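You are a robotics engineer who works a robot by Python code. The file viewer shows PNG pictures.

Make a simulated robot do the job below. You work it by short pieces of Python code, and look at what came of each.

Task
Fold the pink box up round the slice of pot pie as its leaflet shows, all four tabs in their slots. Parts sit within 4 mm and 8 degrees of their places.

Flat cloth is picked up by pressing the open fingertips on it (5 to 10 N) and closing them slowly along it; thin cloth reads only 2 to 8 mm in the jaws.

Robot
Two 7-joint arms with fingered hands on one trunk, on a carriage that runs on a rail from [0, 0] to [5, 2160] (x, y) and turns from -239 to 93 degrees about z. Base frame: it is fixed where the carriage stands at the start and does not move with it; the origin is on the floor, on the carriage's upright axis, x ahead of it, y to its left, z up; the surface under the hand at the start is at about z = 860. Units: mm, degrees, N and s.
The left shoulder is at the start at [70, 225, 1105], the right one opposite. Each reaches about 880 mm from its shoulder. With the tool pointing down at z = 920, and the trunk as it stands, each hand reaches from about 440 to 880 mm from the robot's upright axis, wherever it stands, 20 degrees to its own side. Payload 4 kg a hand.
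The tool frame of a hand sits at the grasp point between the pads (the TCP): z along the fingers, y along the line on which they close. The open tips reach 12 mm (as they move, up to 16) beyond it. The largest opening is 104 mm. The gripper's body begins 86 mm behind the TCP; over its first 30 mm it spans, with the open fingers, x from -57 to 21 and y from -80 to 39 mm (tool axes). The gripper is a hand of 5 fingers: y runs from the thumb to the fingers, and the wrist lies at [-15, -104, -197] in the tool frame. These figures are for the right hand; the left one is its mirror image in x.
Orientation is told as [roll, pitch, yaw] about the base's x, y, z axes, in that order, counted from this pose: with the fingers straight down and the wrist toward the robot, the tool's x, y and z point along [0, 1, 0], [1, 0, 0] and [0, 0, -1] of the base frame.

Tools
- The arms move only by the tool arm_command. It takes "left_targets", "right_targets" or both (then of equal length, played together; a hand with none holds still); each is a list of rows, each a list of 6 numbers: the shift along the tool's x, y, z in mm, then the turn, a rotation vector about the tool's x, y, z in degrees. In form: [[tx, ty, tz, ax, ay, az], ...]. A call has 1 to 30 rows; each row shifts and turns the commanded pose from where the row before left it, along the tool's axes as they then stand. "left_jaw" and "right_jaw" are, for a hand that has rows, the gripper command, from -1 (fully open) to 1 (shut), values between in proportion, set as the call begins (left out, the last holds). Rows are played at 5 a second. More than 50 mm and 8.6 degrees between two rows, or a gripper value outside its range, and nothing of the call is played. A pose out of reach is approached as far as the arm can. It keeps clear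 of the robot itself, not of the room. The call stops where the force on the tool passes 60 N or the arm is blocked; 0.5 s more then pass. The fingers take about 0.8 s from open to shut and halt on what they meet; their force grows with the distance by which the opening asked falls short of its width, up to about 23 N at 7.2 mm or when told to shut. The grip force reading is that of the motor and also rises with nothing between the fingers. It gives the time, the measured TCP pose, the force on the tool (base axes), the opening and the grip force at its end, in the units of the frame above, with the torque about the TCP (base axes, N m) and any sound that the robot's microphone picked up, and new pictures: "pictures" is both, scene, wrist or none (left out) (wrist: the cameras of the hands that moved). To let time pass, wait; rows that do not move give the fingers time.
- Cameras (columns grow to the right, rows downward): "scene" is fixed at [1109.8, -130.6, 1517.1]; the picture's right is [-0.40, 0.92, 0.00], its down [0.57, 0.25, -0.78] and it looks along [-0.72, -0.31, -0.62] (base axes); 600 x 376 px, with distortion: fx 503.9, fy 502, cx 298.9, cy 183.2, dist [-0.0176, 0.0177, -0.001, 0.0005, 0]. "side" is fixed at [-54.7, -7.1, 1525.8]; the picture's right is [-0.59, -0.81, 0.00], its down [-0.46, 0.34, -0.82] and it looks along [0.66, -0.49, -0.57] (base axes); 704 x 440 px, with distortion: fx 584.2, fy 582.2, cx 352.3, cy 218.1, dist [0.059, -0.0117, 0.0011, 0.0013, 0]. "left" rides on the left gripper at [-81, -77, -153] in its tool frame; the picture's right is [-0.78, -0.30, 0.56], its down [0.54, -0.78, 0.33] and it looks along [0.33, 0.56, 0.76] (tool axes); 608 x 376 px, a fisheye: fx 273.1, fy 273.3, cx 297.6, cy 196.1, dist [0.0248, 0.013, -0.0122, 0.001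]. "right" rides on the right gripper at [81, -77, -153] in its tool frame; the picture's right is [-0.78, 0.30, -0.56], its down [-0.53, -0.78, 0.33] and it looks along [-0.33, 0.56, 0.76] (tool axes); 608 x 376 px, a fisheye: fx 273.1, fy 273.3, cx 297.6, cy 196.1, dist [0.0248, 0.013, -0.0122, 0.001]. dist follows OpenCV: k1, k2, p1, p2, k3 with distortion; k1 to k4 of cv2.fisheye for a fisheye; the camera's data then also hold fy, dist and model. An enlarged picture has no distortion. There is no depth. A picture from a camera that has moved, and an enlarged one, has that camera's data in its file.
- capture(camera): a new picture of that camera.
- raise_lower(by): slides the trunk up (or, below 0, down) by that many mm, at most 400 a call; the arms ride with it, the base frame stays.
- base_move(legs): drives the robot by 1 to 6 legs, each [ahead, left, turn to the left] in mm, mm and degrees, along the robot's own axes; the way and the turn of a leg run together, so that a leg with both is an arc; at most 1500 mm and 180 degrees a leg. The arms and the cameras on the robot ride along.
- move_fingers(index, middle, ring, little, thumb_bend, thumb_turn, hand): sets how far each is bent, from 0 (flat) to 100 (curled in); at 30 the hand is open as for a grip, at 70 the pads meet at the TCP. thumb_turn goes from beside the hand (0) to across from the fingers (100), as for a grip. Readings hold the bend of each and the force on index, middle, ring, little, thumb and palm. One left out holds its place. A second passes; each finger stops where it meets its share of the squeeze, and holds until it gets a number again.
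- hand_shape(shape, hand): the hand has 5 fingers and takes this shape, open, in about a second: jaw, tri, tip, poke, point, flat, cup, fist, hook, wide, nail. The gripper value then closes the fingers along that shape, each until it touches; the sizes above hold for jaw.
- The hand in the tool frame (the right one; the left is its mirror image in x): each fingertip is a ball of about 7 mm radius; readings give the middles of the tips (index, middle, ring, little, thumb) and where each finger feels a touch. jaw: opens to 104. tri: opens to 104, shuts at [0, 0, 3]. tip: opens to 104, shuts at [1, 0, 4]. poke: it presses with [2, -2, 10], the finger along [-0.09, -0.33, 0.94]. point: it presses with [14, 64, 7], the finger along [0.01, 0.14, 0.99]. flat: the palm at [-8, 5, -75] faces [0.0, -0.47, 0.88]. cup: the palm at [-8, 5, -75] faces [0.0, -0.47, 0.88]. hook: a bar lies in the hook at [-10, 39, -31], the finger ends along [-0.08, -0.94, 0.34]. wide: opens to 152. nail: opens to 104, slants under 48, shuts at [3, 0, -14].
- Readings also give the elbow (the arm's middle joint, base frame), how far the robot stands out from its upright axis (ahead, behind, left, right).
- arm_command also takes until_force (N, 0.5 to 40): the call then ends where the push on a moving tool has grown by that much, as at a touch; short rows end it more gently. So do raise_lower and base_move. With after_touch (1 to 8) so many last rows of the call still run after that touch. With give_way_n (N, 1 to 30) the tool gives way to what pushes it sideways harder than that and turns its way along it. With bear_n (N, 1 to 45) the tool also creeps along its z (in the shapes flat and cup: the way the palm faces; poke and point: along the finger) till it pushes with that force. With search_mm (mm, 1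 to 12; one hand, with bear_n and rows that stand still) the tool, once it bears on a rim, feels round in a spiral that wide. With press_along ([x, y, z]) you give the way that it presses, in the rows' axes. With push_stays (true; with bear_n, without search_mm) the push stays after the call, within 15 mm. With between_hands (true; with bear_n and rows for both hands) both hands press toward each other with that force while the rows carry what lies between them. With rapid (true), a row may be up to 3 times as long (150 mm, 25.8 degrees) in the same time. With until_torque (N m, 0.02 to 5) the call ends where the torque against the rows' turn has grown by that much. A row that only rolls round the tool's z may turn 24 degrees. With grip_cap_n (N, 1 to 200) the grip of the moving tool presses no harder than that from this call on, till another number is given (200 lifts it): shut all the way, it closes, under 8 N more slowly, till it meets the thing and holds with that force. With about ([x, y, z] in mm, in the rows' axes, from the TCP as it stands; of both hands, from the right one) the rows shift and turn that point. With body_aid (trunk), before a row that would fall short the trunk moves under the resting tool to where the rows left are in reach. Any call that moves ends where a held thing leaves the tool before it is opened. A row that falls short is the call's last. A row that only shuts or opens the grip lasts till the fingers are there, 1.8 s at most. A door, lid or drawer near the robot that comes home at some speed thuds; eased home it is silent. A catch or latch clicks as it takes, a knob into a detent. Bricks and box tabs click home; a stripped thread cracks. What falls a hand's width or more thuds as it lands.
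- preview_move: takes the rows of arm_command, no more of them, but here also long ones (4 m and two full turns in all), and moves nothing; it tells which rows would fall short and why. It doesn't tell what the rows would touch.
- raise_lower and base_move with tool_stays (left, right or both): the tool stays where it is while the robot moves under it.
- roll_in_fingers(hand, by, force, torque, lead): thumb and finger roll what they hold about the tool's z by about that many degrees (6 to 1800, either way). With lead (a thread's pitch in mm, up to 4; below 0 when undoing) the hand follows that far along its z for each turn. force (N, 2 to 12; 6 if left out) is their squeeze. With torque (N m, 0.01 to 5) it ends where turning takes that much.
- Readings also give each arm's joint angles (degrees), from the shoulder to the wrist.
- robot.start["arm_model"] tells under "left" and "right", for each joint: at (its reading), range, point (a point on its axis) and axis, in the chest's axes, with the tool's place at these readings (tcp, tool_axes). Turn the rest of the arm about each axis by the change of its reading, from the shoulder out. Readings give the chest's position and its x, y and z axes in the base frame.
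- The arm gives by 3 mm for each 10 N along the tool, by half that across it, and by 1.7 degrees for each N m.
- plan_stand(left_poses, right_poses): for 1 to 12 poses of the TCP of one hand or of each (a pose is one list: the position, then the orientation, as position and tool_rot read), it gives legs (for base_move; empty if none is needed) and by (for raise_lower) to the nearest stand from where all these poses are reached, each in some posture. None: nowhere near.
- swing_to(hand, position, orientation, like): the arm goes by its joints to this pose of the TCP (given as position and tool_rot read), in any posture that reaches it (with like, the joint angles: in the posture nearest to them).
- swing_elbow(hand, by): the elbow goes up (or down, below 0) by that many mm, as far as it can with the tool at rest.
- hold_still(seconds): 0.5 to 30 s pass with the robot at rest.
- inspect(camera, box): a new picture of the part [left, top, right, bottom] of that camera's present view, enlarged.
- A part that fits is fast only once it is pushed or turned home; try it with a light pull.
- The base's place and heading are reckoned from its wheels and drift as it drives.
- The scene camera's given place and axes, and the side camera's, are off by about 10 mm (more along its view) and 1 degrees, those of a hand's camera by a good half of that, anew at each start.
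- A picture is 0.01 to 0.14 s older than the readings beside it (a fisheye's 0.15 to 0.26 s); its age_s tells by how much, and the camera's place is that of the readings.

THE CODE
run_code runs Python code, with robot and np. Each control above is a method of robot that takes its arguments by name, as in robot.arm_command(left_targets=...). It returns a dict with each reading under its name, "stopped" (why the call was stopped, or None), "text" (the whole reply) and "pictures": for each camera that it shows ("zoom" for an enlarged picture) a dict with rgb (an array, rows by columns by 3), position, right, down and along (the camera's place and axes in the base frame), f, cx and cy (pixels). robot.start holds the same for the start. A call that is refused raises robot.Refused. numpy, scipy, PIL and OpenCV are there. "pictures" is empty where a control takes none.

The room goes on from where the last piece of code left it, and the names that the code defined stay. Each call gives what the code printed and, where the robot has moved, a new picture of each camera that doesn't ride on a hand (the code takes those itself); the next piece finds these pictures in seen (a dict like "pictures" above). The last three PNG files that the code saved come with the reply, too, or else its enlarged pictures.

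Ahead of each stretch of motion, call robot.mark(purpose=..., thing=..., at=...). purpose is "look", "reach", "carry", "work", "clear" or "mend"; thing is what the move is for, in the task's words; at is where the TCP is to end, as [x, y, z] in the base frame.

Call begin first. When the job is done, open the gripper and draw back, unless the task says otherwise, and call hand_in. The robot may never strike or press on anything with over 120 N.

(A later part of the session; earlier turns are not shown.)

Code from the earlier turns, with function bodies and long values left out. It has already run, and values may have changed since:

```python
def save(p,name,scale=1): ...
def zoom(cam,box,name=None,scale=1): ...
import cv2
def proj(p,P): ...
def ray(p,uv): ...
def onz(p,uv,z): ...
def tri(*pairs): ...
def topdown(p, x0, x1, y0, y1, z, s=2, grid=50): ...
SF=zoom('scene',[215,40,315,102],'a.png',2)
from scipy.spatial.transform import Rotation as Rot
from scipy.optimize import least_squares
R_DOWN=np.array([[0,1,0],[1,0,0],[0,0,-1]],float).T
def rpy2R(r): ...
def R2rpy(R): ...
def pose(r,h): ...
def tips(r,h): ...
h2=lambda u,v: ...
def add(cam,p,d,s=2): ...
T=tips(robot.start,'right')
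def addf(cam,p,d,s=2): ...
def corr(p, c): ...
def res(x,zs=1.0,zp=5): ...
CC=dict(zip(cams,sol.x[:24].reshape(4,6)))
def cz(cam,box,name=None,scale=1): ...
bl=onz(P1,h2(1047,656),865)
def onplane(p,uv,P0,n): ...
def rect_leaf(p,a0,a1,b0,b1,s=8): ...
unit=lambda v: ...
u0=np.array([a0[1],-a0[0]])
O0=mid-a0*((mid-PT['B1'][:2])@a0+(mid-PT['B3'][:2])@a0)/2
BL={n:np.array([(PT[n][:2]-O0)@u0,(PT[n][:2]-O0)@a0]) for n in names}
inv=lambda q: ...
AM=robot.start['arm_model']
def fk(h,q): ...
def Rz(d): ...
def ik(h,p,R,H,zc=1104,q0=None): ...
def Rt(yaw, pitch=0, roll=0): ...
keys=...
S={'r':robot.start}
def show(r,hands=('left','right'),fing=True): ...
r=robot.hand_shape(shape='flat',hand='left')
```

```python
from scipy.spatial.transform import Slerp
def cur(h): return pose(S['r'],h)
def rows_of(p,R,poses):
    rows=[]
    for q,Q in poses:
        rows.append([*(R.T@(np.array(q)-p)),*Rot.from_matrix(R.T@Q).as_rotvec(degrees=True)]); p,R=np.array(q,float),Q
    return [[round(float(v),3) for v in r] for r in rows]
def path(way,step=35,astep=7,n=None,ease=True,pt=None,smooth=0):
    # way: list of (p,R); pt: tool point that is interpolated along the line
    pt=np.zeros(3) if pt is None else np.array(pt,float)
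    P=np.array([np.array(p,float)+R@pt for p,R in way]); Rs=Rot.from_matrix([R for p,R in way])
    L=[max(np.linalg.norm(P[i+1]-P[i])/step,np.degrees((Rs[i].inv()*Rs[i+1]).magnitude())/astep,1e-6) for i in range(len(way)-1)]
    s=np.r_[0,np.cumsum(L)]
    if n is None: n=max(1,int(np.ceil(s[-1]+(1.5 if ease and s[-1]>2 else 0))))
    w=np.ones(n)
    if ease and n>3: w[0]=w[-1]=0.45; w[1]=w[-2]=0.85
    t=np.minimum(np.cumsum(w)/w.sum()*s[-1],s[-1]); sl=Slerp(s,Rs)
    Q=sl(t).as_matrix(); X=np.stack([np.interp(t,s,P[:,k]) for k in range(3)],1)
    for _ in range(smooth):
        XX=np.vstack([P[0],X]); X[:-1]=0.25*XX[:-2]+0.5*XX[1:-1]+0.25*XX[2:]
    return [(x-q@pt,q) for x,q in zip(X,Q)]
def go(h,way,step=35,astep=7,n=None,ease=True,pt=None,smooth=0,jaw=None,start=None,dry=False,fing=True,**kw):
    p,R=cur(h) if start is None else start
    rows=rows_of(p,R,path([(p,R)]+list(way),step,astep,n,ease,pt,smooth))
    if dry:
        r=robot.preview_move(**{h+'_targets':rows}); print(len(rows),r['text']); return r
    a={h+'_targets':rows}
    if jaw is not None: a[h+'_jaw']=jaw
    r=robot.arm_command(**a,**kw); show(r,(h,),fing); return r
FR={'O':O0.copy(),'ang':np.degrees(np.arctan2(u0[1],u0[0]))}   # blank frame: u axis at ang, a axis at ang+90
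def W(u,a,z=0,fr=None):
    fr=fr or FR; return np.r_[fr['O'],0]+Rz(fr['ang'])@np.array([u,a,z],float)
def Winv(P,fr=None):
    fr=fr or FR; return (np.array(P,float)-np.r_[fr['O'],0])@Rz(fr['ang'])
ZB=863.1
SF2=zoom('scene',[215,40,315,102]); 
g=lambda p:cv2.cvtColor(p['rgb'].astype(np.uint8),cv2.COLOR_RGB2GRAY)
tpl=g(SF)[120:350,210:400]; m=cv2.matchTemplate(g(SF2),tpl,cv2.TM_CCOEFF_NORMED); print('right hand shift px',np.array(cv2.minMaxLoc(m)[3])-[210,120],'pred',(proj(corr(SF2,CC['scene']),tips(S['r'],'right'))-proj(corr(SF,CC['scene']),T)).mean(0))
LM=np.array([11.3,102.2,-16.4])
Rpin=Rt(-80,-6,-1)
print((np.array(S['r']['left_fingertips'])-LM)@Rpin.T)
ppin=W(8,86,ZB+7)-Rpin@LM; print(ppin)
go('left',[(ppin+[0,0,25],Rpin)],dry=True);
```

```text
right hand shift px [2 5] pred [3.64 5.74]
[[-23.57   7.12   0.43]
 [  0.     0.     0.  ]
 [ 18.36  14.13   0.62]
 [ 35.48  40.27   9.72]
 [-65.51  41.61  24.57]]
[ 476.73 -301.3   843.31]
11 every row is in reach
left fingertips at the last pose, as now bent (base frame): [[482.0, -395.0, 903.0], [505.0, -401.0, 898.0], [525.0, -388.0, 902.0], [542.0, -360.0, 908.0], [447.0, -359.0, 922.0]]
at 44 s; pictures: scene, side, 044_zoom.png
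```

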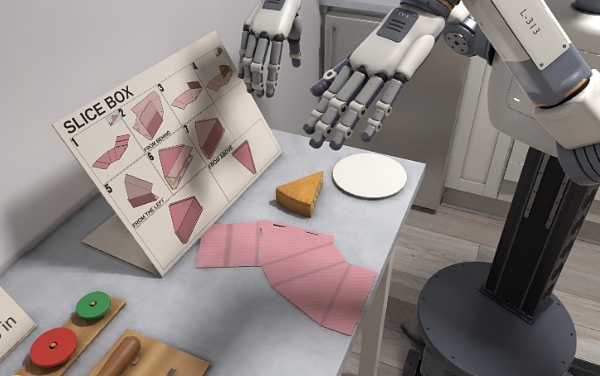

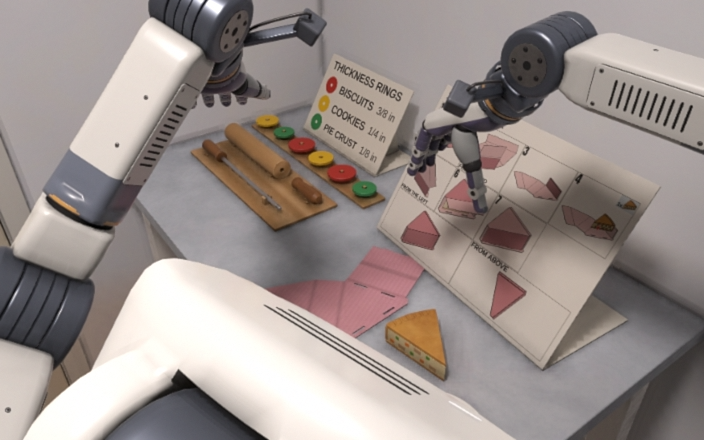

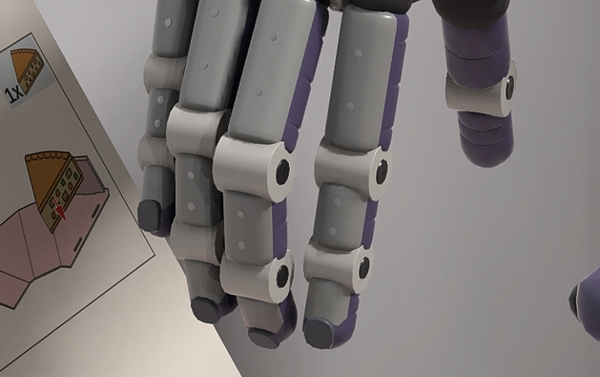

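```python
r=robot.hold_still(seconds=0.5); show(r,('left',))
ft=np.array(r['left_fingertips']); LM=ft[1].copy()
for pit in (0,-5,-10,-15):
    print(pit,((ft-LM)@Rt(0,pit,0).T).round(1).tolist())
```

```text
t 46.4 stopped: None | base [-2.7, 1.5, -25.0] chest [-0.1, -0.3, 1103.7]
  left [560.2, -279.0, 1182.8] [0.0, 0.1, -24.8] F [0.1, 0.0, 0.2] T [-0.03, -0.01, 0.01] w 0.0 gf 0.0 flat
    bend [0.0, 0.0, 0.0, 4.0, 70.0, 0.0] ff [0.0, 0.1, 0.0, 0.1, 0.0, 0.0] q [95.3, -3.8, -40.3, 66.1, 34.9, -113.7, 42.3] elbow [446.3, -0.9, 1152.5]
    tips(tool) [[-11.7, 96.4, -24.6], [10.3, 106.2, -19.4], [32.2, 96.7, -24.6], [53.6, 72.1, -30.7], [-39.7, 57.5, -47.4]]
    tips(base) [[642.8, -330.1, 1207.2], [661.0, -314.2, 1202.0], [661.5, -290.3, 1207.2], [648.2, -260.6, 1213.4], [595.8, -339.2, 1230.1]]
  * left_mean force [-0.04, 0.24, 0.23]
  * right_mean force [0.07, 0.02, 0.0]
0 [[-9.8, -22.0, 5.2], [0.0, 0.0, 0.0], [-9.5, 21.9, 5.2], [-34.1, 43.3, 11.3], [-48.7, -50.0, 28.0]]
-5 [[-10.2, -22.0, 4.3], [0.0, 0.0, 0.0], [-9.9, 21.9, 4.4], [-35.0, 43.3, 8.3], [-51.0, -50.0, 23.6]]
-10 [[-10.6, -22.0, 3.4], [0.0, 0.0, 0.0], [-10.3, 21.9, 3.5], [-35.5, 43.3, 5.2], [-52.8, -50.0, 19.1]]
-15 [[-10.8, -22.0, 2.5], [0.0, 0.0, 0.0], [-10.5, 21.9, 2.6], [-35.9, 43.3, 2.1], [-54.3, -50.0, 14.4]]
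at 46 s; pictures: scene, side
```

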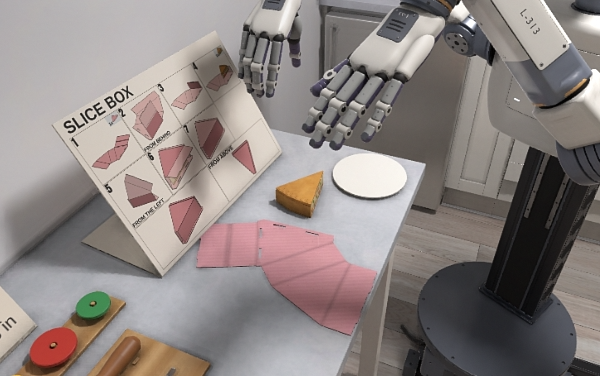

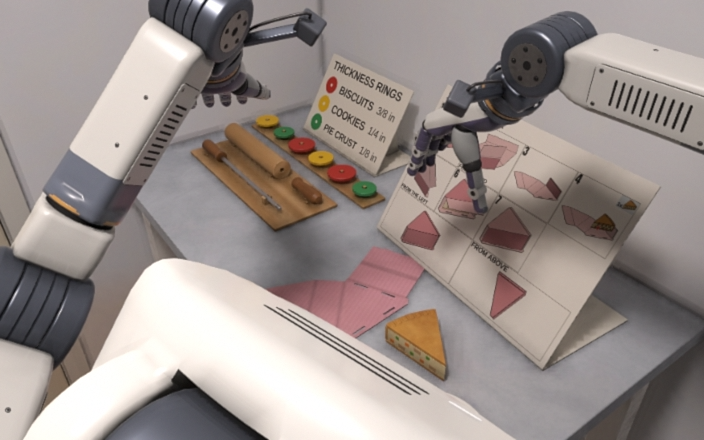

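```python
r=robot.move_fingers(hand='left',index=4,middle=0,ring=6); S['r']=r
Rpin=Rt(-80,0,0)
ppin=W(8,86,ZB+7)-Rpin@LM
robot.mark(purpose='reach',thing='pink box blank',at=ppin.round().tolist())
r=go('left',[(ppin+[0,0,18],Rpin)],step=38)
A1=cz('scene',[235,190,385,284],'a.png',2)
LC=corr(robot.capture(camera='left')['pictures']['left'],CC['left']); save(LC,'b.png',2)
print((proj(A1,tips(r,'left'))*2+.5).round(0))
```

```text
t 52.1 stopped: None | base [-2.7, 1.5, -25.0] chest [-0.8, -0.0, 1105.8]
  left [477.3, -293.4, 870.7] [0.1, 0.1, -79.8] F [-0.4, -1.2, 0.2] T [0.02, 0.01, -0.01] w 38.6 gf 0.1 fingers
    bend [3.0, 0.0, 6.0, 0.0, 70.0, 0.0] ff [0.0, 0.0, 0.0, 0.0, 0.0, 0.0] q [67.1, 17.0, -66.4, 92.9, 59.7, -70.5, 13.3] elbow [471.7, 120.1, 986.4]
    tips(tool) [[-11.1, 92.8, -20.3], [10.3, 106.2, -19.4], [31.6, 92.5, -17.4], [54.9, 75.4, -34.8], [-39.7, 57.5, -47.4]]
    tips(base) [[482.8, -386.7, 890.8], [506.2, -396.1, 889.9], [524.8, -378.9, 888.0], [544.6, -358.0, 905.5], [448.3, -357.1, 917.9]]
  * left joints allow a turn about the tool's z of [110.0, -150.0]
[[640. 314.]
 [560. 373.]
 [600. 456.]
 [655. 488.]
 [821. 164.]]
at 53 s; pictures: scene, side, a.png, b.png
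```

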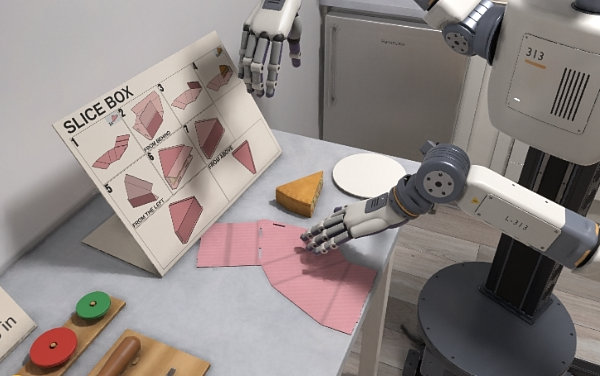

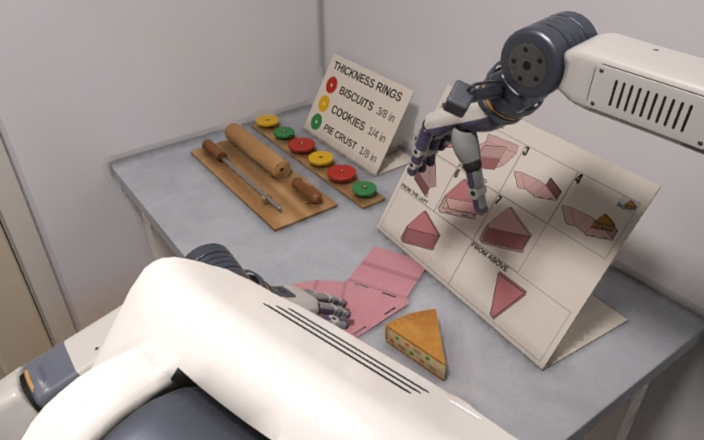

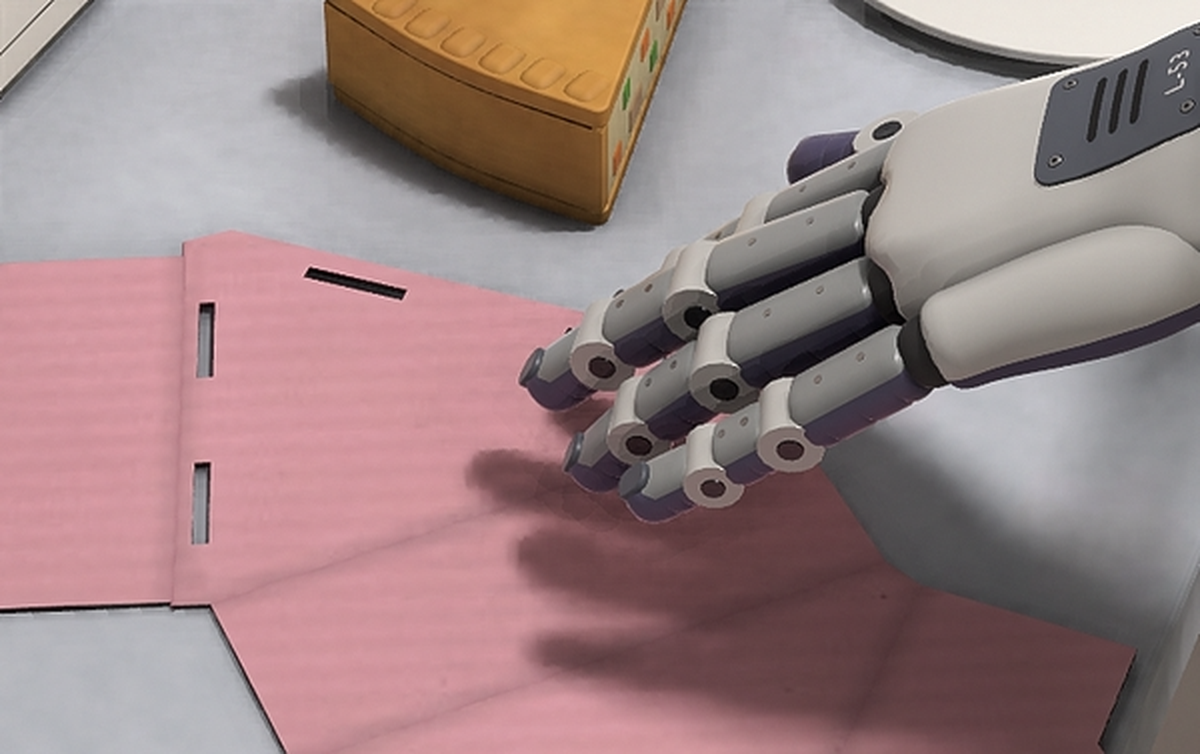

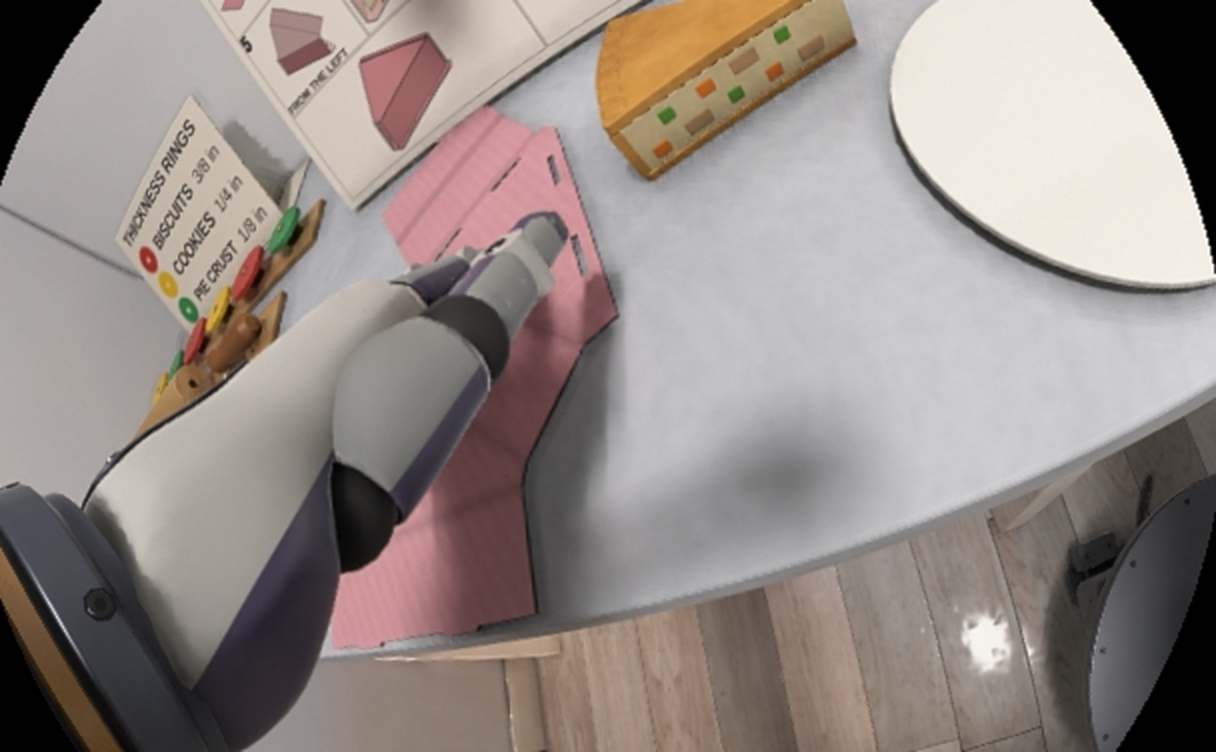

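```python
fobs_extra=[('scene',A1,tips(S['r'],'left')[i],h2(*uv)) for i,uv in ((1,(555,381)),(2,(596,462)),(3,(652,493)))]
Rpin=Rt(-80,0,2)
ppin=W(8,86,ZB+7)-Rpin@LM
r=go('left',[(ppin+[0,0,-6],Rpin)],step=4,ease=False,until_force=4)
```

```text
t 57.1 stopped: stopped in row 7 (left hand): the force on the tool changed by as much as was asked; the commanded pose now lies on the row's line, as far along as the tool got | base [-2.7, 1.4, -25.0] chest [-1.1, -0.0, 1105.8]
  left [477.4, -295.5, 847.5] [2.0, -0.8, -80.2] F [0.0, -0.5, 3.3] T [-0.19, -0.17, 0.0] w 38.9 gf 1.0 fingers
    bend [2.0, 0.0, 7.0, 0.0, 70.0, 0.0] ff [0.0, 0.2, 2.6, 0.0, 0.0, 0.1] q [64.9, 17.2, -67.9, 93.6, 55.9, -68.1, 13.2] elbow [465.8, 126.2, 971.9]
    tips(tool) [[-11.1, 93.3, -21.2], [11.2, 106.0, -19.0], [31.9, 90.5, -15.4], [54.9, 75.4, -34.8], [-39.7, 57.5, -47.4]]
    tips(base) [[481.6, -389.2, 869.6], [505.8, -397.9, 868.4], [523.6, -379.1, 865.3], [543.0, -360.2, 885.2], [446.3, -358.6, 894.3]]
  * left_touch [None, None, [30.5, 90.6, -10.5], None, None]
  * left joints allow a turn about the tool's z of [110.0, -150.0]
  * stopped in row 7 (left hand) the force on the tool changed by as much as was asked; the commanded pose now lies on the row's line, as far along as the tool got
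at 57 s; pictures: scene, side
```

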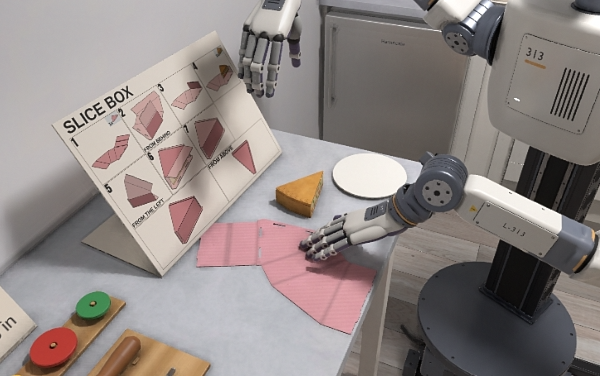

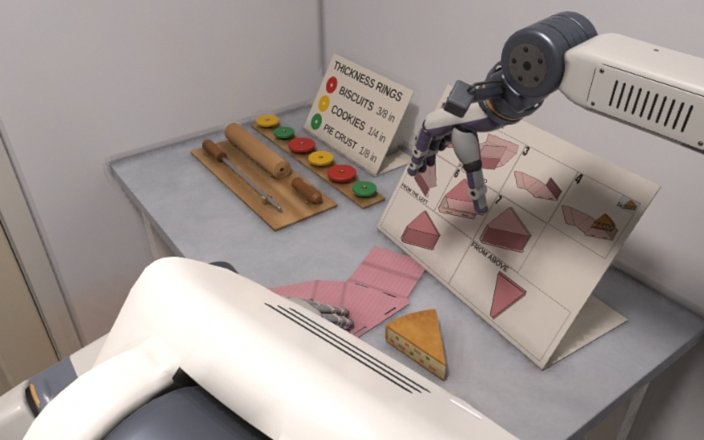

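```python
p,R=cur('left'); m=p+R@LM
R1=Rt(-80,0,4.5)
poses=path([(p,R),(m-R1@LM,R1)],n=3,ease=False,pt=LM)+[(m-R1@LM,R1)]*2+path([(m-R1@LM,R1),(m+[0,35,0]-R1@LM,R1)],n=7)
robot.mark(purpose='work',thing='pink box blank',at=poses[-1][0].round().tolist())
r=robot.arm_command(left_targets=rows_of(p,R,poses),bear_n=7,press_along=(R.T@[0,0,-1]).tolist(),push_stays=True); show(r,('left',))
A1=cz('scene',[180,195,400,345],'a.png',2)
```

```text
t 60.1 stopped: None | base [-2.7, 1.5, -25.0] chest [-1.2, 0.3, 1105.8]
  left [478.1, -259.3, 844.7] [4.4, -0.4, -80.0] F [-0.7, 0.4, 4.4] T [-0.48, -0.1, -0.03] w 38.4 gf 2.5 fingers
    bend [0.0, 0.0, 4.0, 0.0, 70.0, 0.0] ff [2.4, 1.3, 1.3, 0.0, 0.0, 0.0] q [63.5, 22.7, -68.0, 100.8, 53.9, -69.1, 14.5] elbow [468.0, 159.4, 968.5]
    tips(tool) [[-12.0, 94.4, -22.4], [11.4, 106.6, -21.1], [30.6, 92.9, -19.0], [54.9, 75.4, -34.8], [-39.7, 57.5, -47.4]]
    tips(base) [[481.0, -354.5, 866.8], [506.2, -362.4, 867.4], [522.8, -345.6, 866.6], [542.4, -324.2, 884.1], [445.5, -323.1, 889.3]]
  * left_still pressing with 7
  * left_touch [[-12.0, 95.2, -17.2], [10.3, 107.5, -15.5], [30.4, 93.2, -14.0], None, None]
  * left joints allow a turn about the tool's z of [170.0, -160.0]
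at 60 s; pictures: scene, side, a.png
```

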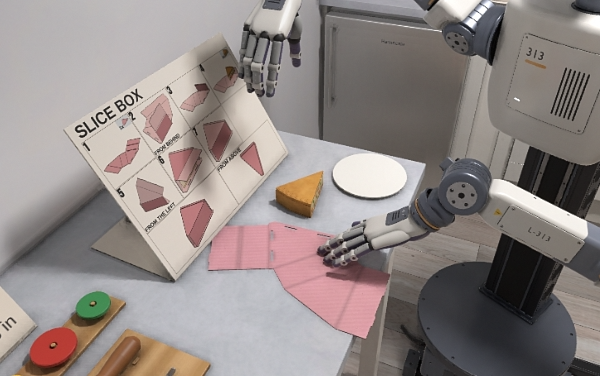

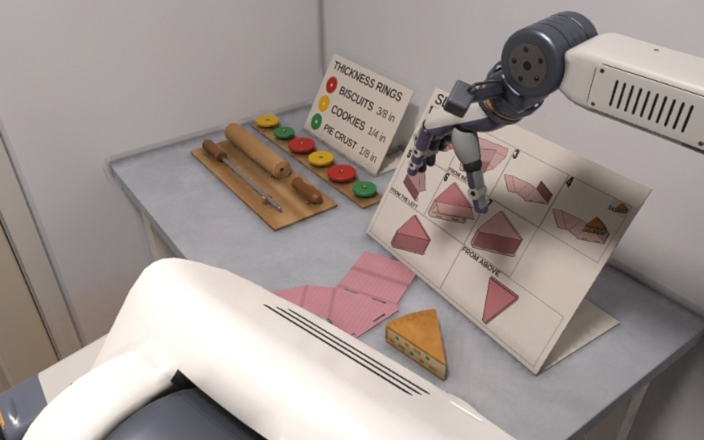

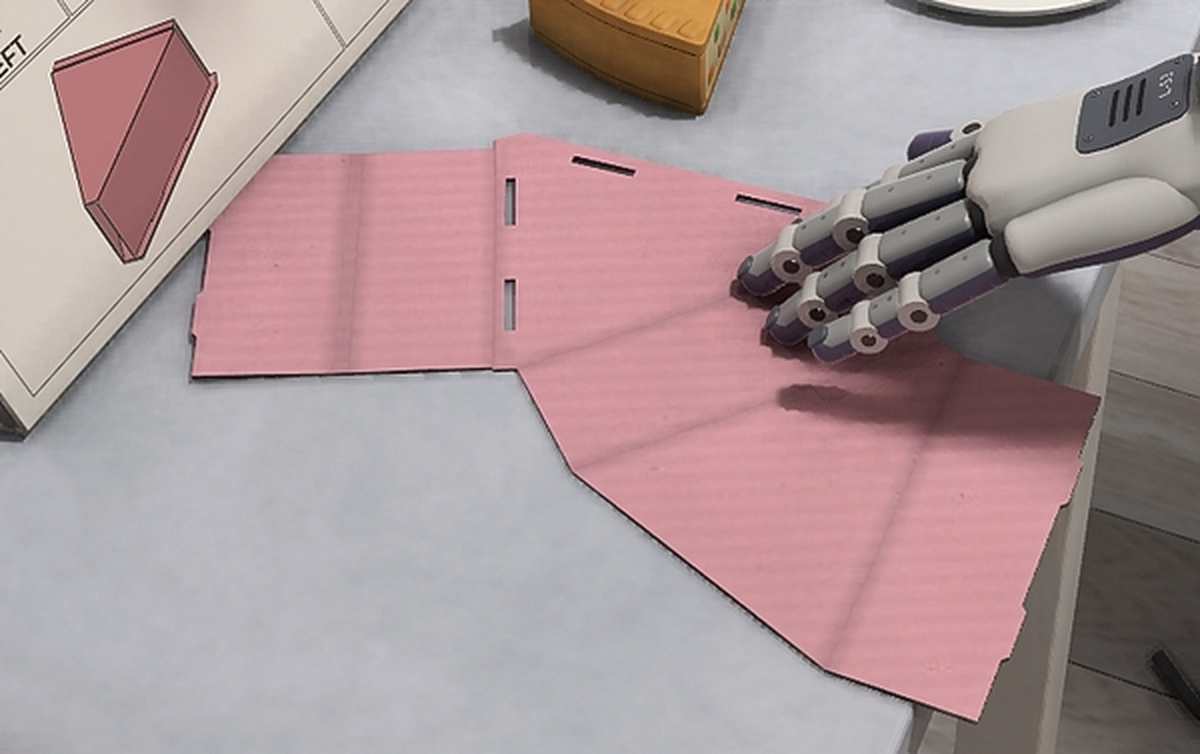

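```python
def fitframe(pairs,z=None):
    # pairs: name -> world point; least-squares planar pose of the blank
    A=np.array([BL[k] for k in pairs]); B=np.array([v[:2] for v in pairs.values()])
    a=A-A.mean(0); b=B-B.mean(0); ang=np.degrees(np.arctan2((a[:,0]*b[:,1]-a[:,1]*b[:,0]).sum(),(a*b).sum()))
    O=B.mean(0)-Rz(ang)[:2,:2]@A.mean(0)
    print('frame',O,round(ang,2),'res',np.linalg.norm(A@Rz(ang)[:2,:2].T+O-B,axis=1).round(1))
    return {'O':O,'ang':ang}
FR0=dict(FR)
FR=fitframe({k:onz(A1,h2(*uv),863.1) for k,uv in dict(A1=(192,376),B2=(517,369),B4=(526,133),W1=(572,470),L1=(825,668),F1=(977,719),F2=(1099,398),S1=(510,304.5),S2=(510.5,201.5),S3=(603.5,166)).items()})
print('moved',FR['O']-FR0['O'],FR['ang']-FR0['ang'])
LS2=cz('scene',[40,20,300,290],'b.png',2)
print('leaflet bl',onz(A1,h2(25,427),865),'was',bl)
```

```text
frame [ 527.55 -458.7 ] 26.07 res [0.3 1.1 0.7 0.1 0.5 0.6 0.8 0.4 0.  0.7]
moved [-8.   19.98] 0.38842846407983345
leaflet bl [ 665.11 -566.51  865.  ] was [ 666.58 -590.72  865.  ]
at 62 s; pictures: b.png
```

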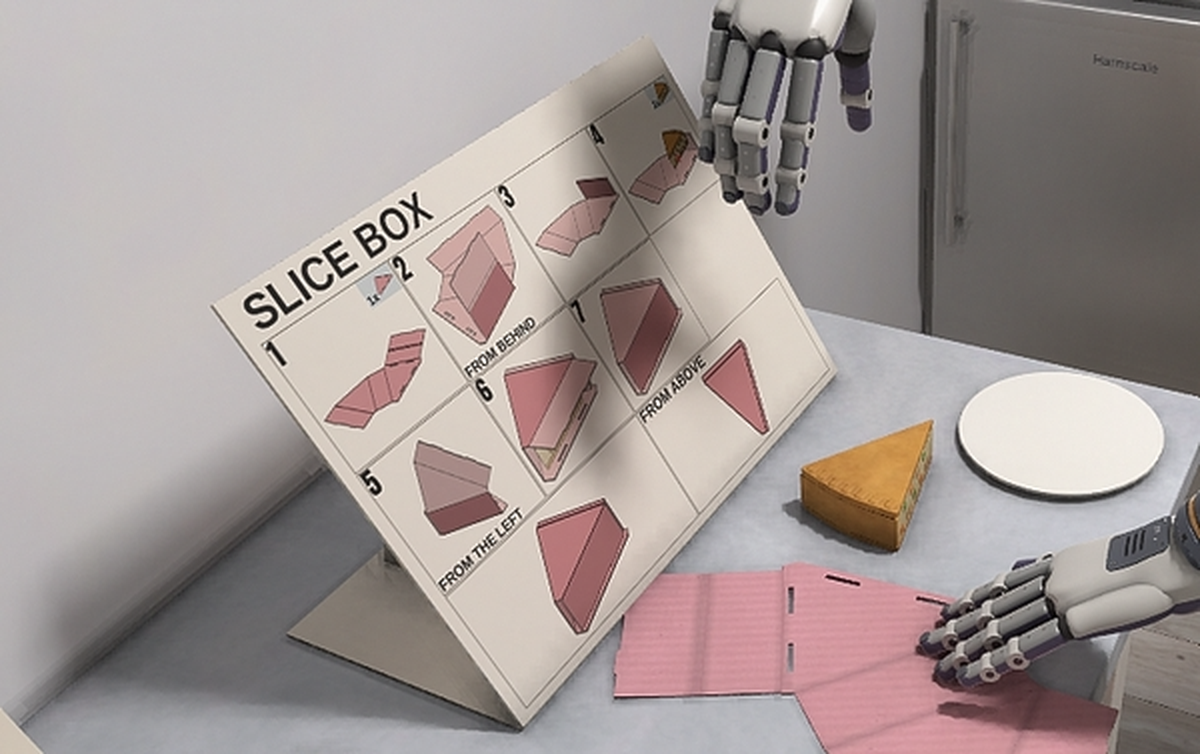

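```python
bl2=onz(LS2,h2(524,722),865); br2=onz(LS2,h2(838,374),865); print(bl2,br2)
e2=unit(br2-bl2); nh=np.array([e2[1],-e2[0],0]); print('front normal',nh)
RM=np.array([-10.8,59.6,3.9])
yawL=np.degrees(np.arctan2(-nh[1],-nh[0])); Rp=Rt(yawL)
foot=bl2+e2*(bl2[0]-485)/abs(e2[0])
mt=foot-nh*(65*np.tan(np.radians(29.4))-8.5)+[0,0,65]   # middle tip centre at touch
pT=mt-Rp@RM; print(yawL,mt,pT)
way=[(pT+nh*35+[0,0,25],Rp),(pT+nh*10,Rp)]
go('right',way,dry=True,smooth=1);
```

```text
[ 662.43 -566.16  865.  ] [ 252.18 -544.57  865.  ]
front normal [0.05 1.   0.  ]
-93.01202331932988 [ 483.52 -584.91  930.  ] [ 497.44 -525.96  933.9 ]
16 right hand would fall short: row 13, 14, 15 (row 13: joint 1, 2 at its end (1 is at the shoulder); short by 16.0 mm and 7.0 degrees; another posture of the arm reaches the last pose; with body_aid the robot looks for a place from which the rows are in reach)
right fingertips at the last pose, as now bent (base frame): [[501.0, -575.0, 930.0], [484.0, -575.0, 929.0], [467.0, -574.0, 933.0], [453.0, -571.0, 952.0], [502.0, -458.0, 931.0]]
at 64 s; pictures: scene, side
```

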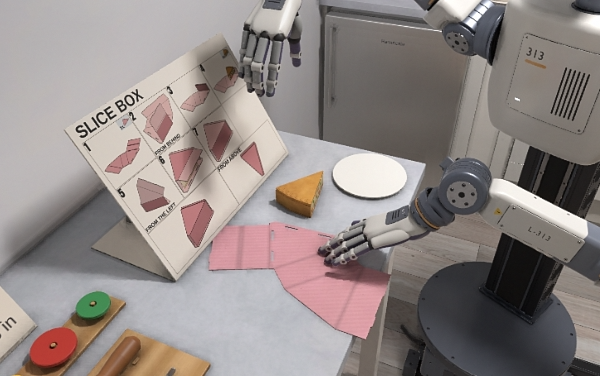

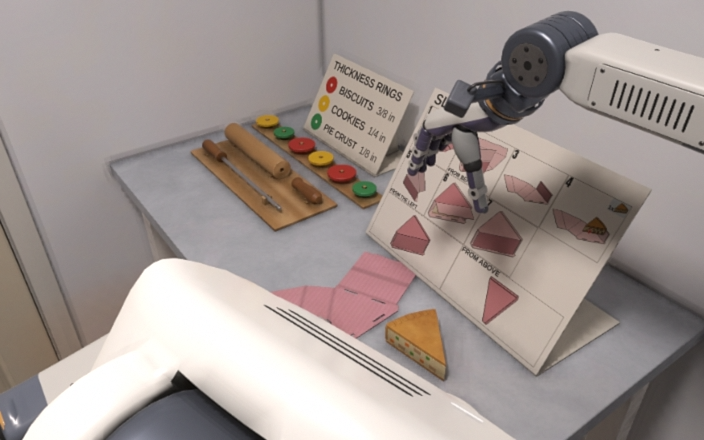

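```python
H=-25
def leafdist(P):
    # distance of points to the leaflet's board (as it stands now)
    upv=np.array([0,0,1])*np.cos(np.radians(29.4))-nh*np.sin(np.radians(29.4))
    d=np.atleast_2d(P)-bl2; a=np.clip(d@e2,0,415); b=np.clip(d@upv,0,300)
    return np.linalg.norm(d-a[:,None]*e2-b[:,None]*upv,axis=1)
HP=np.array([[6,59,3],[-28,60,0],[-43,57,-19],[0,-60,2],[-57,39,-86],[21,39,-86],[-57,-60,-120],[81,-77,-153],[-15,-104,-197]])
def simswing(q0,q1,h='right',zc=1105.8):
    for t in np.linspace(0,1,11):
        q=np.array(q0)*(1-t)+np.array(q1)*t; p,R,pts=fk(h,q); p=Rz(H)@p+[0,0,zc]; R=Rz(H)@R; el=Rz(H)@pts[3]+[0,0,zc]; wr=Rz(H)@pts[5]+[0,0,zc]
        fore=np.linspace(el,wr,8)
        print(round(t,1),p.round(),R2rpy(R).round(),'elbow',el.round(),'leaf: hand',leafdist(p+HP@R.T).min().round(),'forearm',leafdist(fore).min().round())
q0=S['r']['right_joint angles']; print(q0)
for tgt,Rr in (([490,-470,1010],Rt(-80)),([499,-491,959],Rp)):
    q1,e_,mg,el=ik('right',tgt,Rr,H,q0=[80,30,-80,70,45,-75,100]); print(tgt,q1.round(),e_,mg,el.round())
    simswing(q0,q1)
```

```text
[-27.0, 130.4, 40.9, 95.4, 122.3, -55.9, 5.7]
[490, -470, 1010] [ 115.   29. -110.   84.   77.  -95.  105.] 0.00215239793471598 19.980177580939724 [ 159. -487. 1226.]
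0.0 [ 393. -486. 1133.] [-0.  0. -0.] elbow [ -31. -510. 1304.] leaf: hand 163.0 forearm 275.0
0.1 [ 320. -586. 1134.] [  7.  -0. -21.] elbow [-102. -520. 1276.] leaf: hand 54.0 forearm 231.0
0.2 [ 257. -645. 1100.] [ 17.   4. -38.] elbow [-151. -529. 1227.] leaf: hand 1.0 forearm 198.0
0.3 [ 228. -667. 1042.] [ 26.  12. -49.] elbow [-170. -539. 1167.] leaf: hand 31.0 forearm 168.0
0.4 [ 240. -656.  980.] [ 33.  23. -54.] elbow [-157. -550. 1109.] leaf: hand 38.0 forearm 125.0
0.5 [ 283. -618.  932.] [ 35.  32. -55.] elbow [-117. -561. 1066.] leaf: hand 21.0 forearm 66.0
0.6 [ 339. -566.  907.] [ 32.  39. -56.] elbow [ -56. -568. 1047.] leaf: hand 6.0 forearm 24.0
0.7 [ 393. -512.  903.] [ 23.  40. -60.] elbow [  13. -568. 1057.] leaf: hand 4.0 forearm 79.0
0.8 [ 436. -472.  917.] [ 12.  34. -67.] elbow [  78. -556. 1095.] leaf: hand 26.0 forearm 130.0
0.9 [ 468. -458.  950.] [  3.  20. -74.] elbow [ 130. -529. 1155.] leaf: hand 63.0 forearm 181.0
1.0 [ 490. -470. 1012.] [  0.   0. -80.] elbow [ 159. -487. 1228.] leaf: hand 91.0 forearm 242.0
[499, -491, 959] [ 109.   26. -112.   76.   76.  -97.  114.] 0.002388592999962175 18.235703964842244 [ 185. -479. 1197.]
0.0 [ 393. -486. 1133.] [-0.  0. -0.] elbow [ -31. -510. 1304.] leaf: hand 163.0 forearm 275.0
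0.1 [ 319. -592. 1130.] [  8.   0. -23.] elbow [-101. -521. 1274.] leaf: hand 44.0 forearm 224.0
0.2 [ 254. -656. 1089.] [ 18.   6. -41.] elbow [-149. -531. 1223.] leaf: hand 17.0 forearm 188.0
0.3 [ 223. -679. 1022.] [ 27.  16. -53.] elbow [-167. -541. 1160.] leaf: hand 55.0 forearm 159.0
0.4 [ 233. -667.  951.] [ 33.  28. -59.] elbow [-154. -551. 1100.] leaf: hand 19.0 forearm 122.0
0.5 [ 275. -628.  893.] [ 34.  39. -63.] elbow [-112. -561. 1055.] leaf: hand 4.0 forearm 72.0
0.6 [ 332. -574.  859.] [ 27.  47. -67.] elbow [ -49. -566. 1032.] leaf: hand 4.0 forearm 11.0
0.7 [ 388. -520.  848.] [ 15.  47. -75.] elbow [  23. -563. 1038.] leaf: hand 24.0 forearm 47.0
0.8 [ 433. -483.  859.] [  3.  38. -83.] elbow [  92. -549. 1072.] leaf: hand 2.0 forearm 108.0
0.9 [ 470. -474.  893.] [ -2.  22. -88.] elbow [ 149. -521. 1129.] leaf: hand 25.0 forearm 165.0
1.0 [ 499. -491.  961.] [  0.   0. -93.] elbow [ 185. -479. 1199.] leaf: hand 52.0 forearm 228.0
at 64 s; pictures: none, as the robot has not moved
```

```python
def rodr(ax,deg):
    t=np.radians(deg); K=np.array([[0,-ax[2],ax[1]],[ax[2],0,-ax[0]],[-ax[1],ax[0],0]]); return np.eye(3)+np.sin(t)*K+(1-np.cos(t))*K@K
AX={h:[unit(a) for a in AM[h]['axis']] for h in AM}; PTS={h:np.array(AM[h]['point']) for h in AM}
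def fk(h,q):
    m=AM[h]; R=np.eye(3); t=np.zeros(3); pts=[]
    for i in range(7):
        pt=PTS[h][i]; pts.append(R@pt+t); Ri=rodr(AX[h][i],q[i]-m['at'][i]); t=R@(pt-Ri@pt)+t; R=R@Ri
    return R@np.array(m['tcp'])+t, R@np.array(m['tool_axes']).T, pts
RH=Rz(H); ZC=np.array([0,0,1105.8])
def wfk(h,q):
    p,R,pts=fk(h,q); return RH@p+ZC,RH@R,np.array(pts)@RH.T+ZC
pl,Rl,ptl=wfk('left',S['r']['left_joint angles'])
LEFTP=np.vstack([pl+(HP*[-1,1,1])@Rl.T,np.linspace(ptl[3],ptl[5],6)])
goal=np.array([499,-491,959.])
def evalswing(q1):
    out=[];ts=np.linspace(0,1,13)
    for t in ts:
        p,R,pts=wfk('right',np.array(q0)*(1-t)+q1*t); hp=p+HP@R.T
        out.append((p,leafdist(hp).min(),leafdist(np.linspace(pts[3],pts[5],6)).min()-50,np.linalg.norm(hp[:,None]-LEFTP[None],axis=2).min(),hp[:,2].min(),np.hypot(hp[:,0],hp[:,1]).min(),R))
    P=np.array([o[0] for o in out]); d=unit(P[-1]-P[0]); s=np.clip((P-P[0])@d,0,np.linalg.norm(P[-1]-P[0])); dev=np.linalg.norm(P-P[0]-s[:,None]*d,axis=1).max()
    length=np.linalg.norm(np.diff(P,axis=0),axis=1).sum()+np.linalg.norm(P[-1]-goal)
    Rs=Rot.from_matrix([o[6] for o in out]+[Rp]); turn=np.degrees((Rs[:-1].inv()*Rs[1:]).magnitude()).sum()
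    return dict(leaf=min(o[1] for o in out),fore=min(o[2] for o in out),left=min(o[3] for o in out),zmin=min(o[4] for o in out),rad=min(o[5] for o in out),dev=dev,length=length,turn=turn,sink=min(P[0,2],P[-1,2])-P[:,2].min(),end=P[-1])
def cost(q1):
    v=evalswing(q1); hinge=lambda x:max(x,0)
    return v['length']+1.5*v['turn']+10*(hinge(90-v['leaf'])+hinge(70-v['fore'])+hinge(150-v['left'])+hinge(970-v['zmin'])+hinge(330-v['rad'])+hinge(v['dev']-175)+hinge(v['sink']-35))
from scipy.optimize import minimize
bnds=[(35,130),(30,75),(-130,60),(30,135),(-150,150),(-106,-20),(-150,150)]
best=[]
for st in ([60,60,-20,115,90,-95,40],[90,55,-60,115,80,-95,60],[40,70,0,125,90,-90,30]):
    s=minimize(cost,np.array(st,float),method='Powell',bounds=bnds,options=dict(maxfev=1500)); best.append((s.fun,s.x)); print(round(s.fun),s.x.round(),{k:np.round(v) for k,v in evalswing(s.x).items()})
```

```text
1140 [  84.   75.  -24.   69.   87. -105.   65.] {'leaf': np.float64(90.0), 'fore': np.float64(225.0), 'left': np.float64(267.0), 'zmin': np.float64(1130.0), 'rad': np.float64(514.0), 'dev': np.float64(61.0), 'length': np.float64(899.0), 'turn': np.float64(161.0), 'sink': np.float64(0.0), 'end': array([ 205., -713., 1218.])}
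1029 [ 127.   75.  -60.  112.   97. -101.   60.] {'leaf': np.float64(90.0), 'fore': np.float64(225.0), 'left': np.float64(267.0), 'zmin': np.float64(1130.0), 'rad': np.float64(406.0), 'dev': np.float64(143.0), 'length': np.float64(842.0), 'turn': np.float64(124.0), 'sink': np.float64(0.0), 'end': array([ 216., -464., 1286.])}
1171 [ 49.  75.  -1.  61.  90. -75.   4.] {'leaf': np.float64(90.0), 'fore': np.float64(207.0), 'left': np.float64(267.0), 'zmin': np.float64(1092.0), 'rad': np.float64(514.0), 'dev': np.float64(114.0), 'length': np.float64(979.0), 'turn': np.float64(128.0), 'sink': np.float64(0.0), 'end': array([ 213., -826., 1108.])}
at 64 s; pictures: none, as the robot has not moved
```

```python
def prev(h,way,step=45,astep=8):
    p,R=cur(h); rows=rows_of(p,R,path([(p,R)]+list(way),step,astep,ease=False))
    if len(rows)>30: rows=rows_of(p,R,path([(p,R)]+list(way),n=30,ease=False))
    return robot.preview_move(**{h+'_targets':rows})['text'].split('\n')[0]
end=[(pT+nh*35+[0,0,25],Rp),(pT+nh*10,Rp),(np.array([600,-490,865.]),Rt(-49))]
for via,yaw in (([300,-470,1060],0),([300,-470,1000],-20),([250,-470,1000],-20),([220,-450,1000],-10),([220,-500,1050],-20),([200,-450,1130],-10),([300,-450,960],0),([250,-420,960],0),([330,-470,960],30),([393,-470,960],0)):
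    print(via,yaw,prev('right',[(np.array(via,float),Rt(yaw))]+end)[:170])
```

```text
[300, -470, 1060] 0 right hand would fall short: row 14, 15, 17, 18, 19, 20, 21 (row 14: joint 1, 2 at its end (1 is at the shoulder); short by 20.0 mm and 8.0 degrees; another posture of th
[300, -470, 1000] -20 right hand would fall short: row 13, 14, 15, 16, 17, 18, 19, 20 (row 13: joint 1, 2 at its end (1 is at the shoulder); short by 24.0 mm and 8.0 degrees; another posture o
[250, -470, 1000] -20 right hand would fall short: row 13, 14, 16, 17, 18, 19, 20 (row 13: joint 1, 2 at its end (1 is at the shoulder); short by 17.0 mm and 5.0 degrees; another posture of th
[220, -450, 1000] -10 right hand would fall short: row 15, 16, 18, 19, 20, 21, 22 (row 15: joint 1, 2 at its end (1 is at the shoulder); short by 19.0 mm and 5.0 degrees; another posture of th
[220, -500, 1050] -20 right hand would fall short: row 13, 14, 16, 17, 18, 19, 20 (row 13: joint 1, 2 at its end (1 is at the shoulder); short by 16.0 mm and 4.0 degrees; another posture of th
[200, -450, 1130] -10 right hand would fall short: row 15, 16, 17, 18, 19, 20, 21, 22 (row 15: joint 1, 2 at its end (1 is at the shoulder); short by 26.0 mm and 6.0 degrees; another posture o
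[300, -450, 960] 0 right hand would fall short: row 15, 16, 17, 18, 19, 20, 21, 22, 23 (row 15: joint 1, 2 at its end (1 is at the shoulder); short by 4.0 mm and 2.0 degrees; another postur
[250, -420, 960] 0 right hand would fall short: row 17, 18, 19, 20, 21, 22, 23, 24 (row 17: joint 1, 2 at its end (1 is at the shoulder); short by 23.0 mm and 8.0 degrees; another posture o
[330, -470, 960] 30 right hand would fall short: row 18, 19, 20, 21, 22, 23, 24, 25, 26 (row 18: joint 1, 2 at its end (1 is at the shoulder); short by 5.0 mm and 3.0 degrees; another postur
[393, -470, 960] 0 right hand would fall short: row 14, 15, 16, 17, 18, 19, 20, 21, 22 (row 14: joint 1, 2 at its end (1 is at the shoulder); short by 6.0 mm and 4.0 degrees; another postur
at 67 s; pictures: scene, side
```

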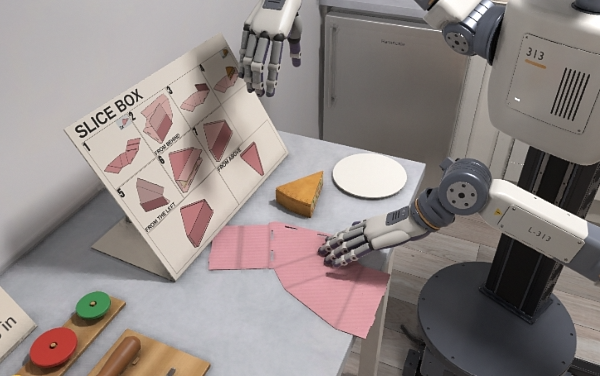

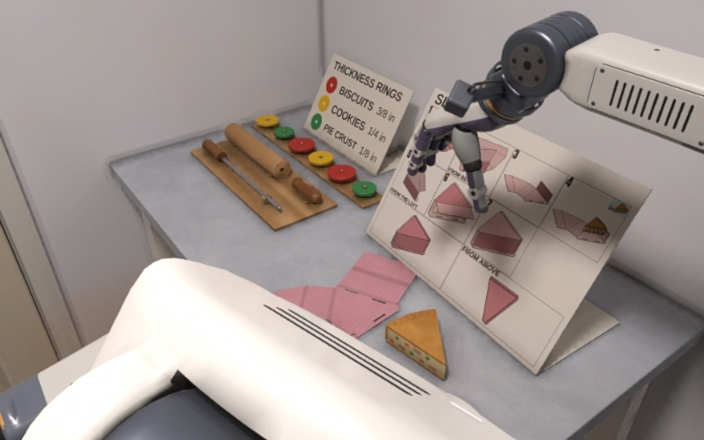

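```python
from scipy.optimize import differential_evolution
import time
t0=time.time()
bnds=[(45,125),(40,72),(-120,20),(70,135),(0,150),(-104,-40),(-30,130)]
s=differential_evolution(cost,bnds,maxiter=45,popsize=10,seed=1,polish=False,x0=[124,71,-60,112,97,-101,60])
q1=s.x; print(time.time()-t0,round(s.fun),q1.round(),{k:np.round(v) for k,v in evalswing(q1).items()})
simswing(q0,q1)
```

```text
16.9531033039093 709 [ 46.  72.   4. 131.  79. -90.  41.] {'leaf': np.float64(91.0), 'fore': np.float64(222.0), 'left': np.float64(267.0), 'zmin': np.float64(1108.0), 'rad': np.float64(410.0), 'dev': np.float64(76.0), 'length': np.float64(541.0), 'turn': np.float64(112.0), 'sink': np.float64(11.0), 'end': array([ 268., -473., 1137.])}
0.0 [ 393. -486. 1133.] [-0.  0. -0.] elbow [ -31. -510. 1304.] leaf: hand 163.0 forearm 275.0
0.1 [ 353. -512. 1143.] [-1. -1. -5.] elbow [ -72. -516. 1291.] leaf: hand 140.0 forearm 273.0
0.2 [ 318. -531. 1147.] [-0. -2. -9.] elbow [-107. -522. 1271.] leaf: hand 121.0 forearm 272.0
0.3 [ 288. -543. 1145.] [  1.  -3. -13.] elbow [-135. -527. 1245.] leaf: hand 106.0 forearm 272.0
0.4 [ 265. -548. 1140.] [  2.  -4. -16.] elbow [-155. -532. 1214.] leaf: hand 96.0 forearm 272.0
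0.5 [ 250. -547. 1133.] [  3.  -6. -19.] elbow [-166. -537. 1181.] leaf: hand 91.0 forearm 274.0
0.6 [ 243. -541. 1127.] [  5.  -8. -20.] elbow [-168. -543. 1147.] leaf: hand 92.0 forearm 277.0
0.7 [ 243. -530. 1123.] [  6. -10. -21.] elbow [-160. -549. 1115.] leaf: hand 99.0 forearm 282.0
0.8 [ 248. -515. 1123.] [  7. -13. -22.] elbow [-143. -555. 1087.] leaf: hand 113.0 forearm 288.0
0.9 [ 257. -496. 1128.] [  8. -16. -22.] elbow [-119. -560. 1063.] leaf: hand 134.0 forearm 293.0
1.0 [ 268. -473. 1137.] [  9. -20. -21.] elbow [ -88. -564. 1047.] leaf: hand 161.0 forearm 294.0
at 67 s; pictures: none, as the robot has not moved
```

```python
sc=corr(seen['scene'],CC['scene']); print('fridge foot',onz(sc,(437,210),0))
p1,R1,_=wfk('right',q1)
assert onz(sc,(437,210),0)[0]<-400
robot.mark(purpose='mend',thing='leaflet',at=p1.round().tolist())
r=robot.swing_to(hand='right',position=p1.tolist(),orientation=R2rpy(R1).tolist(),like=q1.tolist()); show(r)
print(prev('right',end))
```

```text
fridge foot [-725.55 -278.7     0.  ]
t 70.3 stopped: None | base [-2.7, 1.5, -25.0] chest [-1.4, 0.5, 1105.9]
  left [477.1, -258.8, 846.8] [4.4, -0.8, -80.0] F [-0.1, 0.9, 7.7] T [-0.64, -0.03, -0.01] w 38.6 gf 3.2 fingers
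    bend [2.0, 0.0, 5.0, 0.0, 70.0, 0.0] ff [6.7, 0.3, 0.4, 0.0, 0.0, 0.1] q [63.4, 22.8, -67.8, 100.9, 54.0, -69.0, 14.5] elbow [468.3, 160.3, 967.1]
    tips(tool) [[-10.8, 92.7, -20.2], [8.4, 106.7, -20.4], [31.9, 91.5, -18.7], [54.9, 75.4, -34.8], [-39.7, 57.5, -47.4]]
    tips(base) [[481.0, -352.0, 867.4], [502.3, -362.4, 869.3], [522.8, -343.3, 869.2], [541.4, -323.5, 886.8], [444.4, -322.3, 891.8]]
  right [268.0, -472.7, 1137.3] [8.8, -19.7, -21.3] F [0.3, 0.6, -0.3] T [0.0, 0.01, -0.01] w 103.8 gf 0.1 jaw
    bend [30.0, 30.0, 30.0, 30.0, 30.0, 97.0] ff [0.1, 0.0, 0.0, 0.0, 0.0, 0.1] q [34.8, 107.3, -4.3, 130.4, 94.0, -52.5, 42.9] elbow [-203.1, -511.7, 1201.3]
    tips(tool) [[6.0, 58.4, 3.6], [-10.8, 59.6, 3.9], [-27.7, 58.2, 0.6], [-42.8, 56.9, -18.8], [0.0, -59.3, 2.9]]
    tips(base) [[322.4, -487.0, 1154.5], [318.3, -503.1, 1152.2], [310.7, -518.6, 1152.4], [297.7, -532.8, 1167.8], [217.0, -452.4, 1114.6]]
  * left_still pressing with 7
  * left_touch [[-11.2, 93.6, -15.4], None, [31.2, 91.6, -11.7], None, None]
right hand would fall short: row 9, 10, 12, 13, 14, 15, 16 (row 9: joint 1, 2 at its end (1 is at the shoulder); short by 16.0 mm and 4.0 degrees; another posture of the arm reaches the last pose; with body_aid the robot looks for a place from which the rows are in reach)
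at 70 s; pictures: scene, side
```

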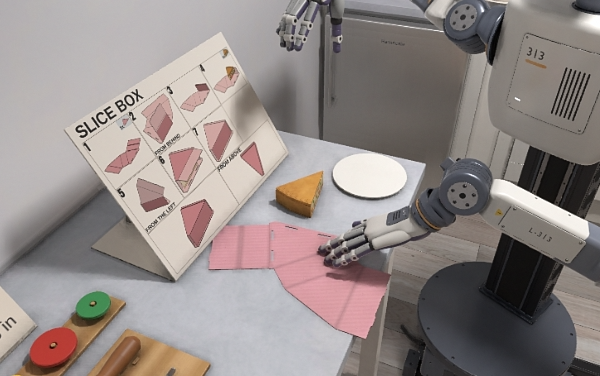

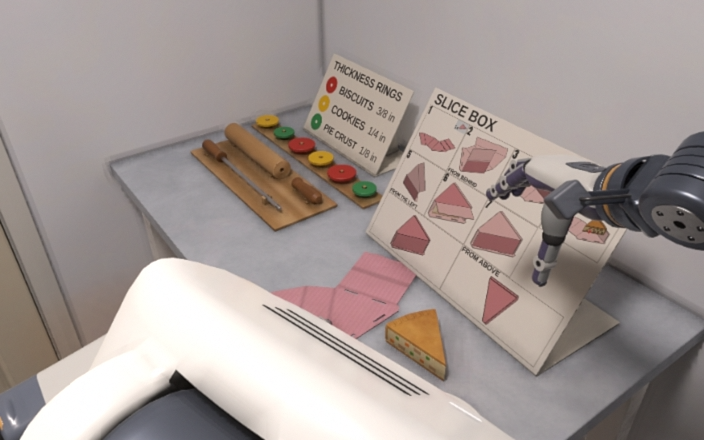

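```python
r=robot.swing_elbow(hand='right',by=-190); show(r,('right',))
print(prev('right',end))
```

```text
t 73.7 stopped: None | base [-2.7, 1.5, -25.0] chest [-1.8, 0.9, 1105.5]
  right [270.4, -473.5, 1137.8] [8.9, -19.9, -21.3] F [0.2, -0.4, -0.3] T [-0.02, 0.01, -0.02] w 103.8 gf 0.0 jaw
    bend [30.0, 30.0, 30.0, 30.0, 30.0, 97.0] ff [0.0, 0.1, 0.0, 0.1, 0.0, 0.0] q [29.4, 91.2, 9.9, 130.4, 87.1, -69.4, 43.2] elbow [-161.6, -547.6, 1124.7]
    tips(tool) [[6.0, 58.4, 3.6], [-10.8, 59.6, 3.9], [-27.7, 58.2, 0.6], [-42.8, 56.9, -18.8], [0.0, -59.3, 2.9]]
    tips(base) [[324.8, -487.7, 1155.2], [320.7, -503.9, 1152.9], [313.0, -519.4, 1153.0], [300.0, -533.6, 1168.4], [219.5, -453.2, 1114.9]]
  * left_still pressing with 7
  * left_touch [[-10.7, 92.9, -15.9], None, [31.9, 93.0, -13.4], None, None]
  * right hand out of reach, approached as far as the arm can row 1
right hand would fall short: row 9, 10, 12, 13, 14, 15, 16 (row 9: joint 1, 2 at its end (1 is at the shoulder); short by 15.0 mm and 4.0 degrees; another posture of the arm reaches the last pose; with body_aid the robot looks for a place from which the rows are in reach)
at 74 s; pictures: scene, side
```

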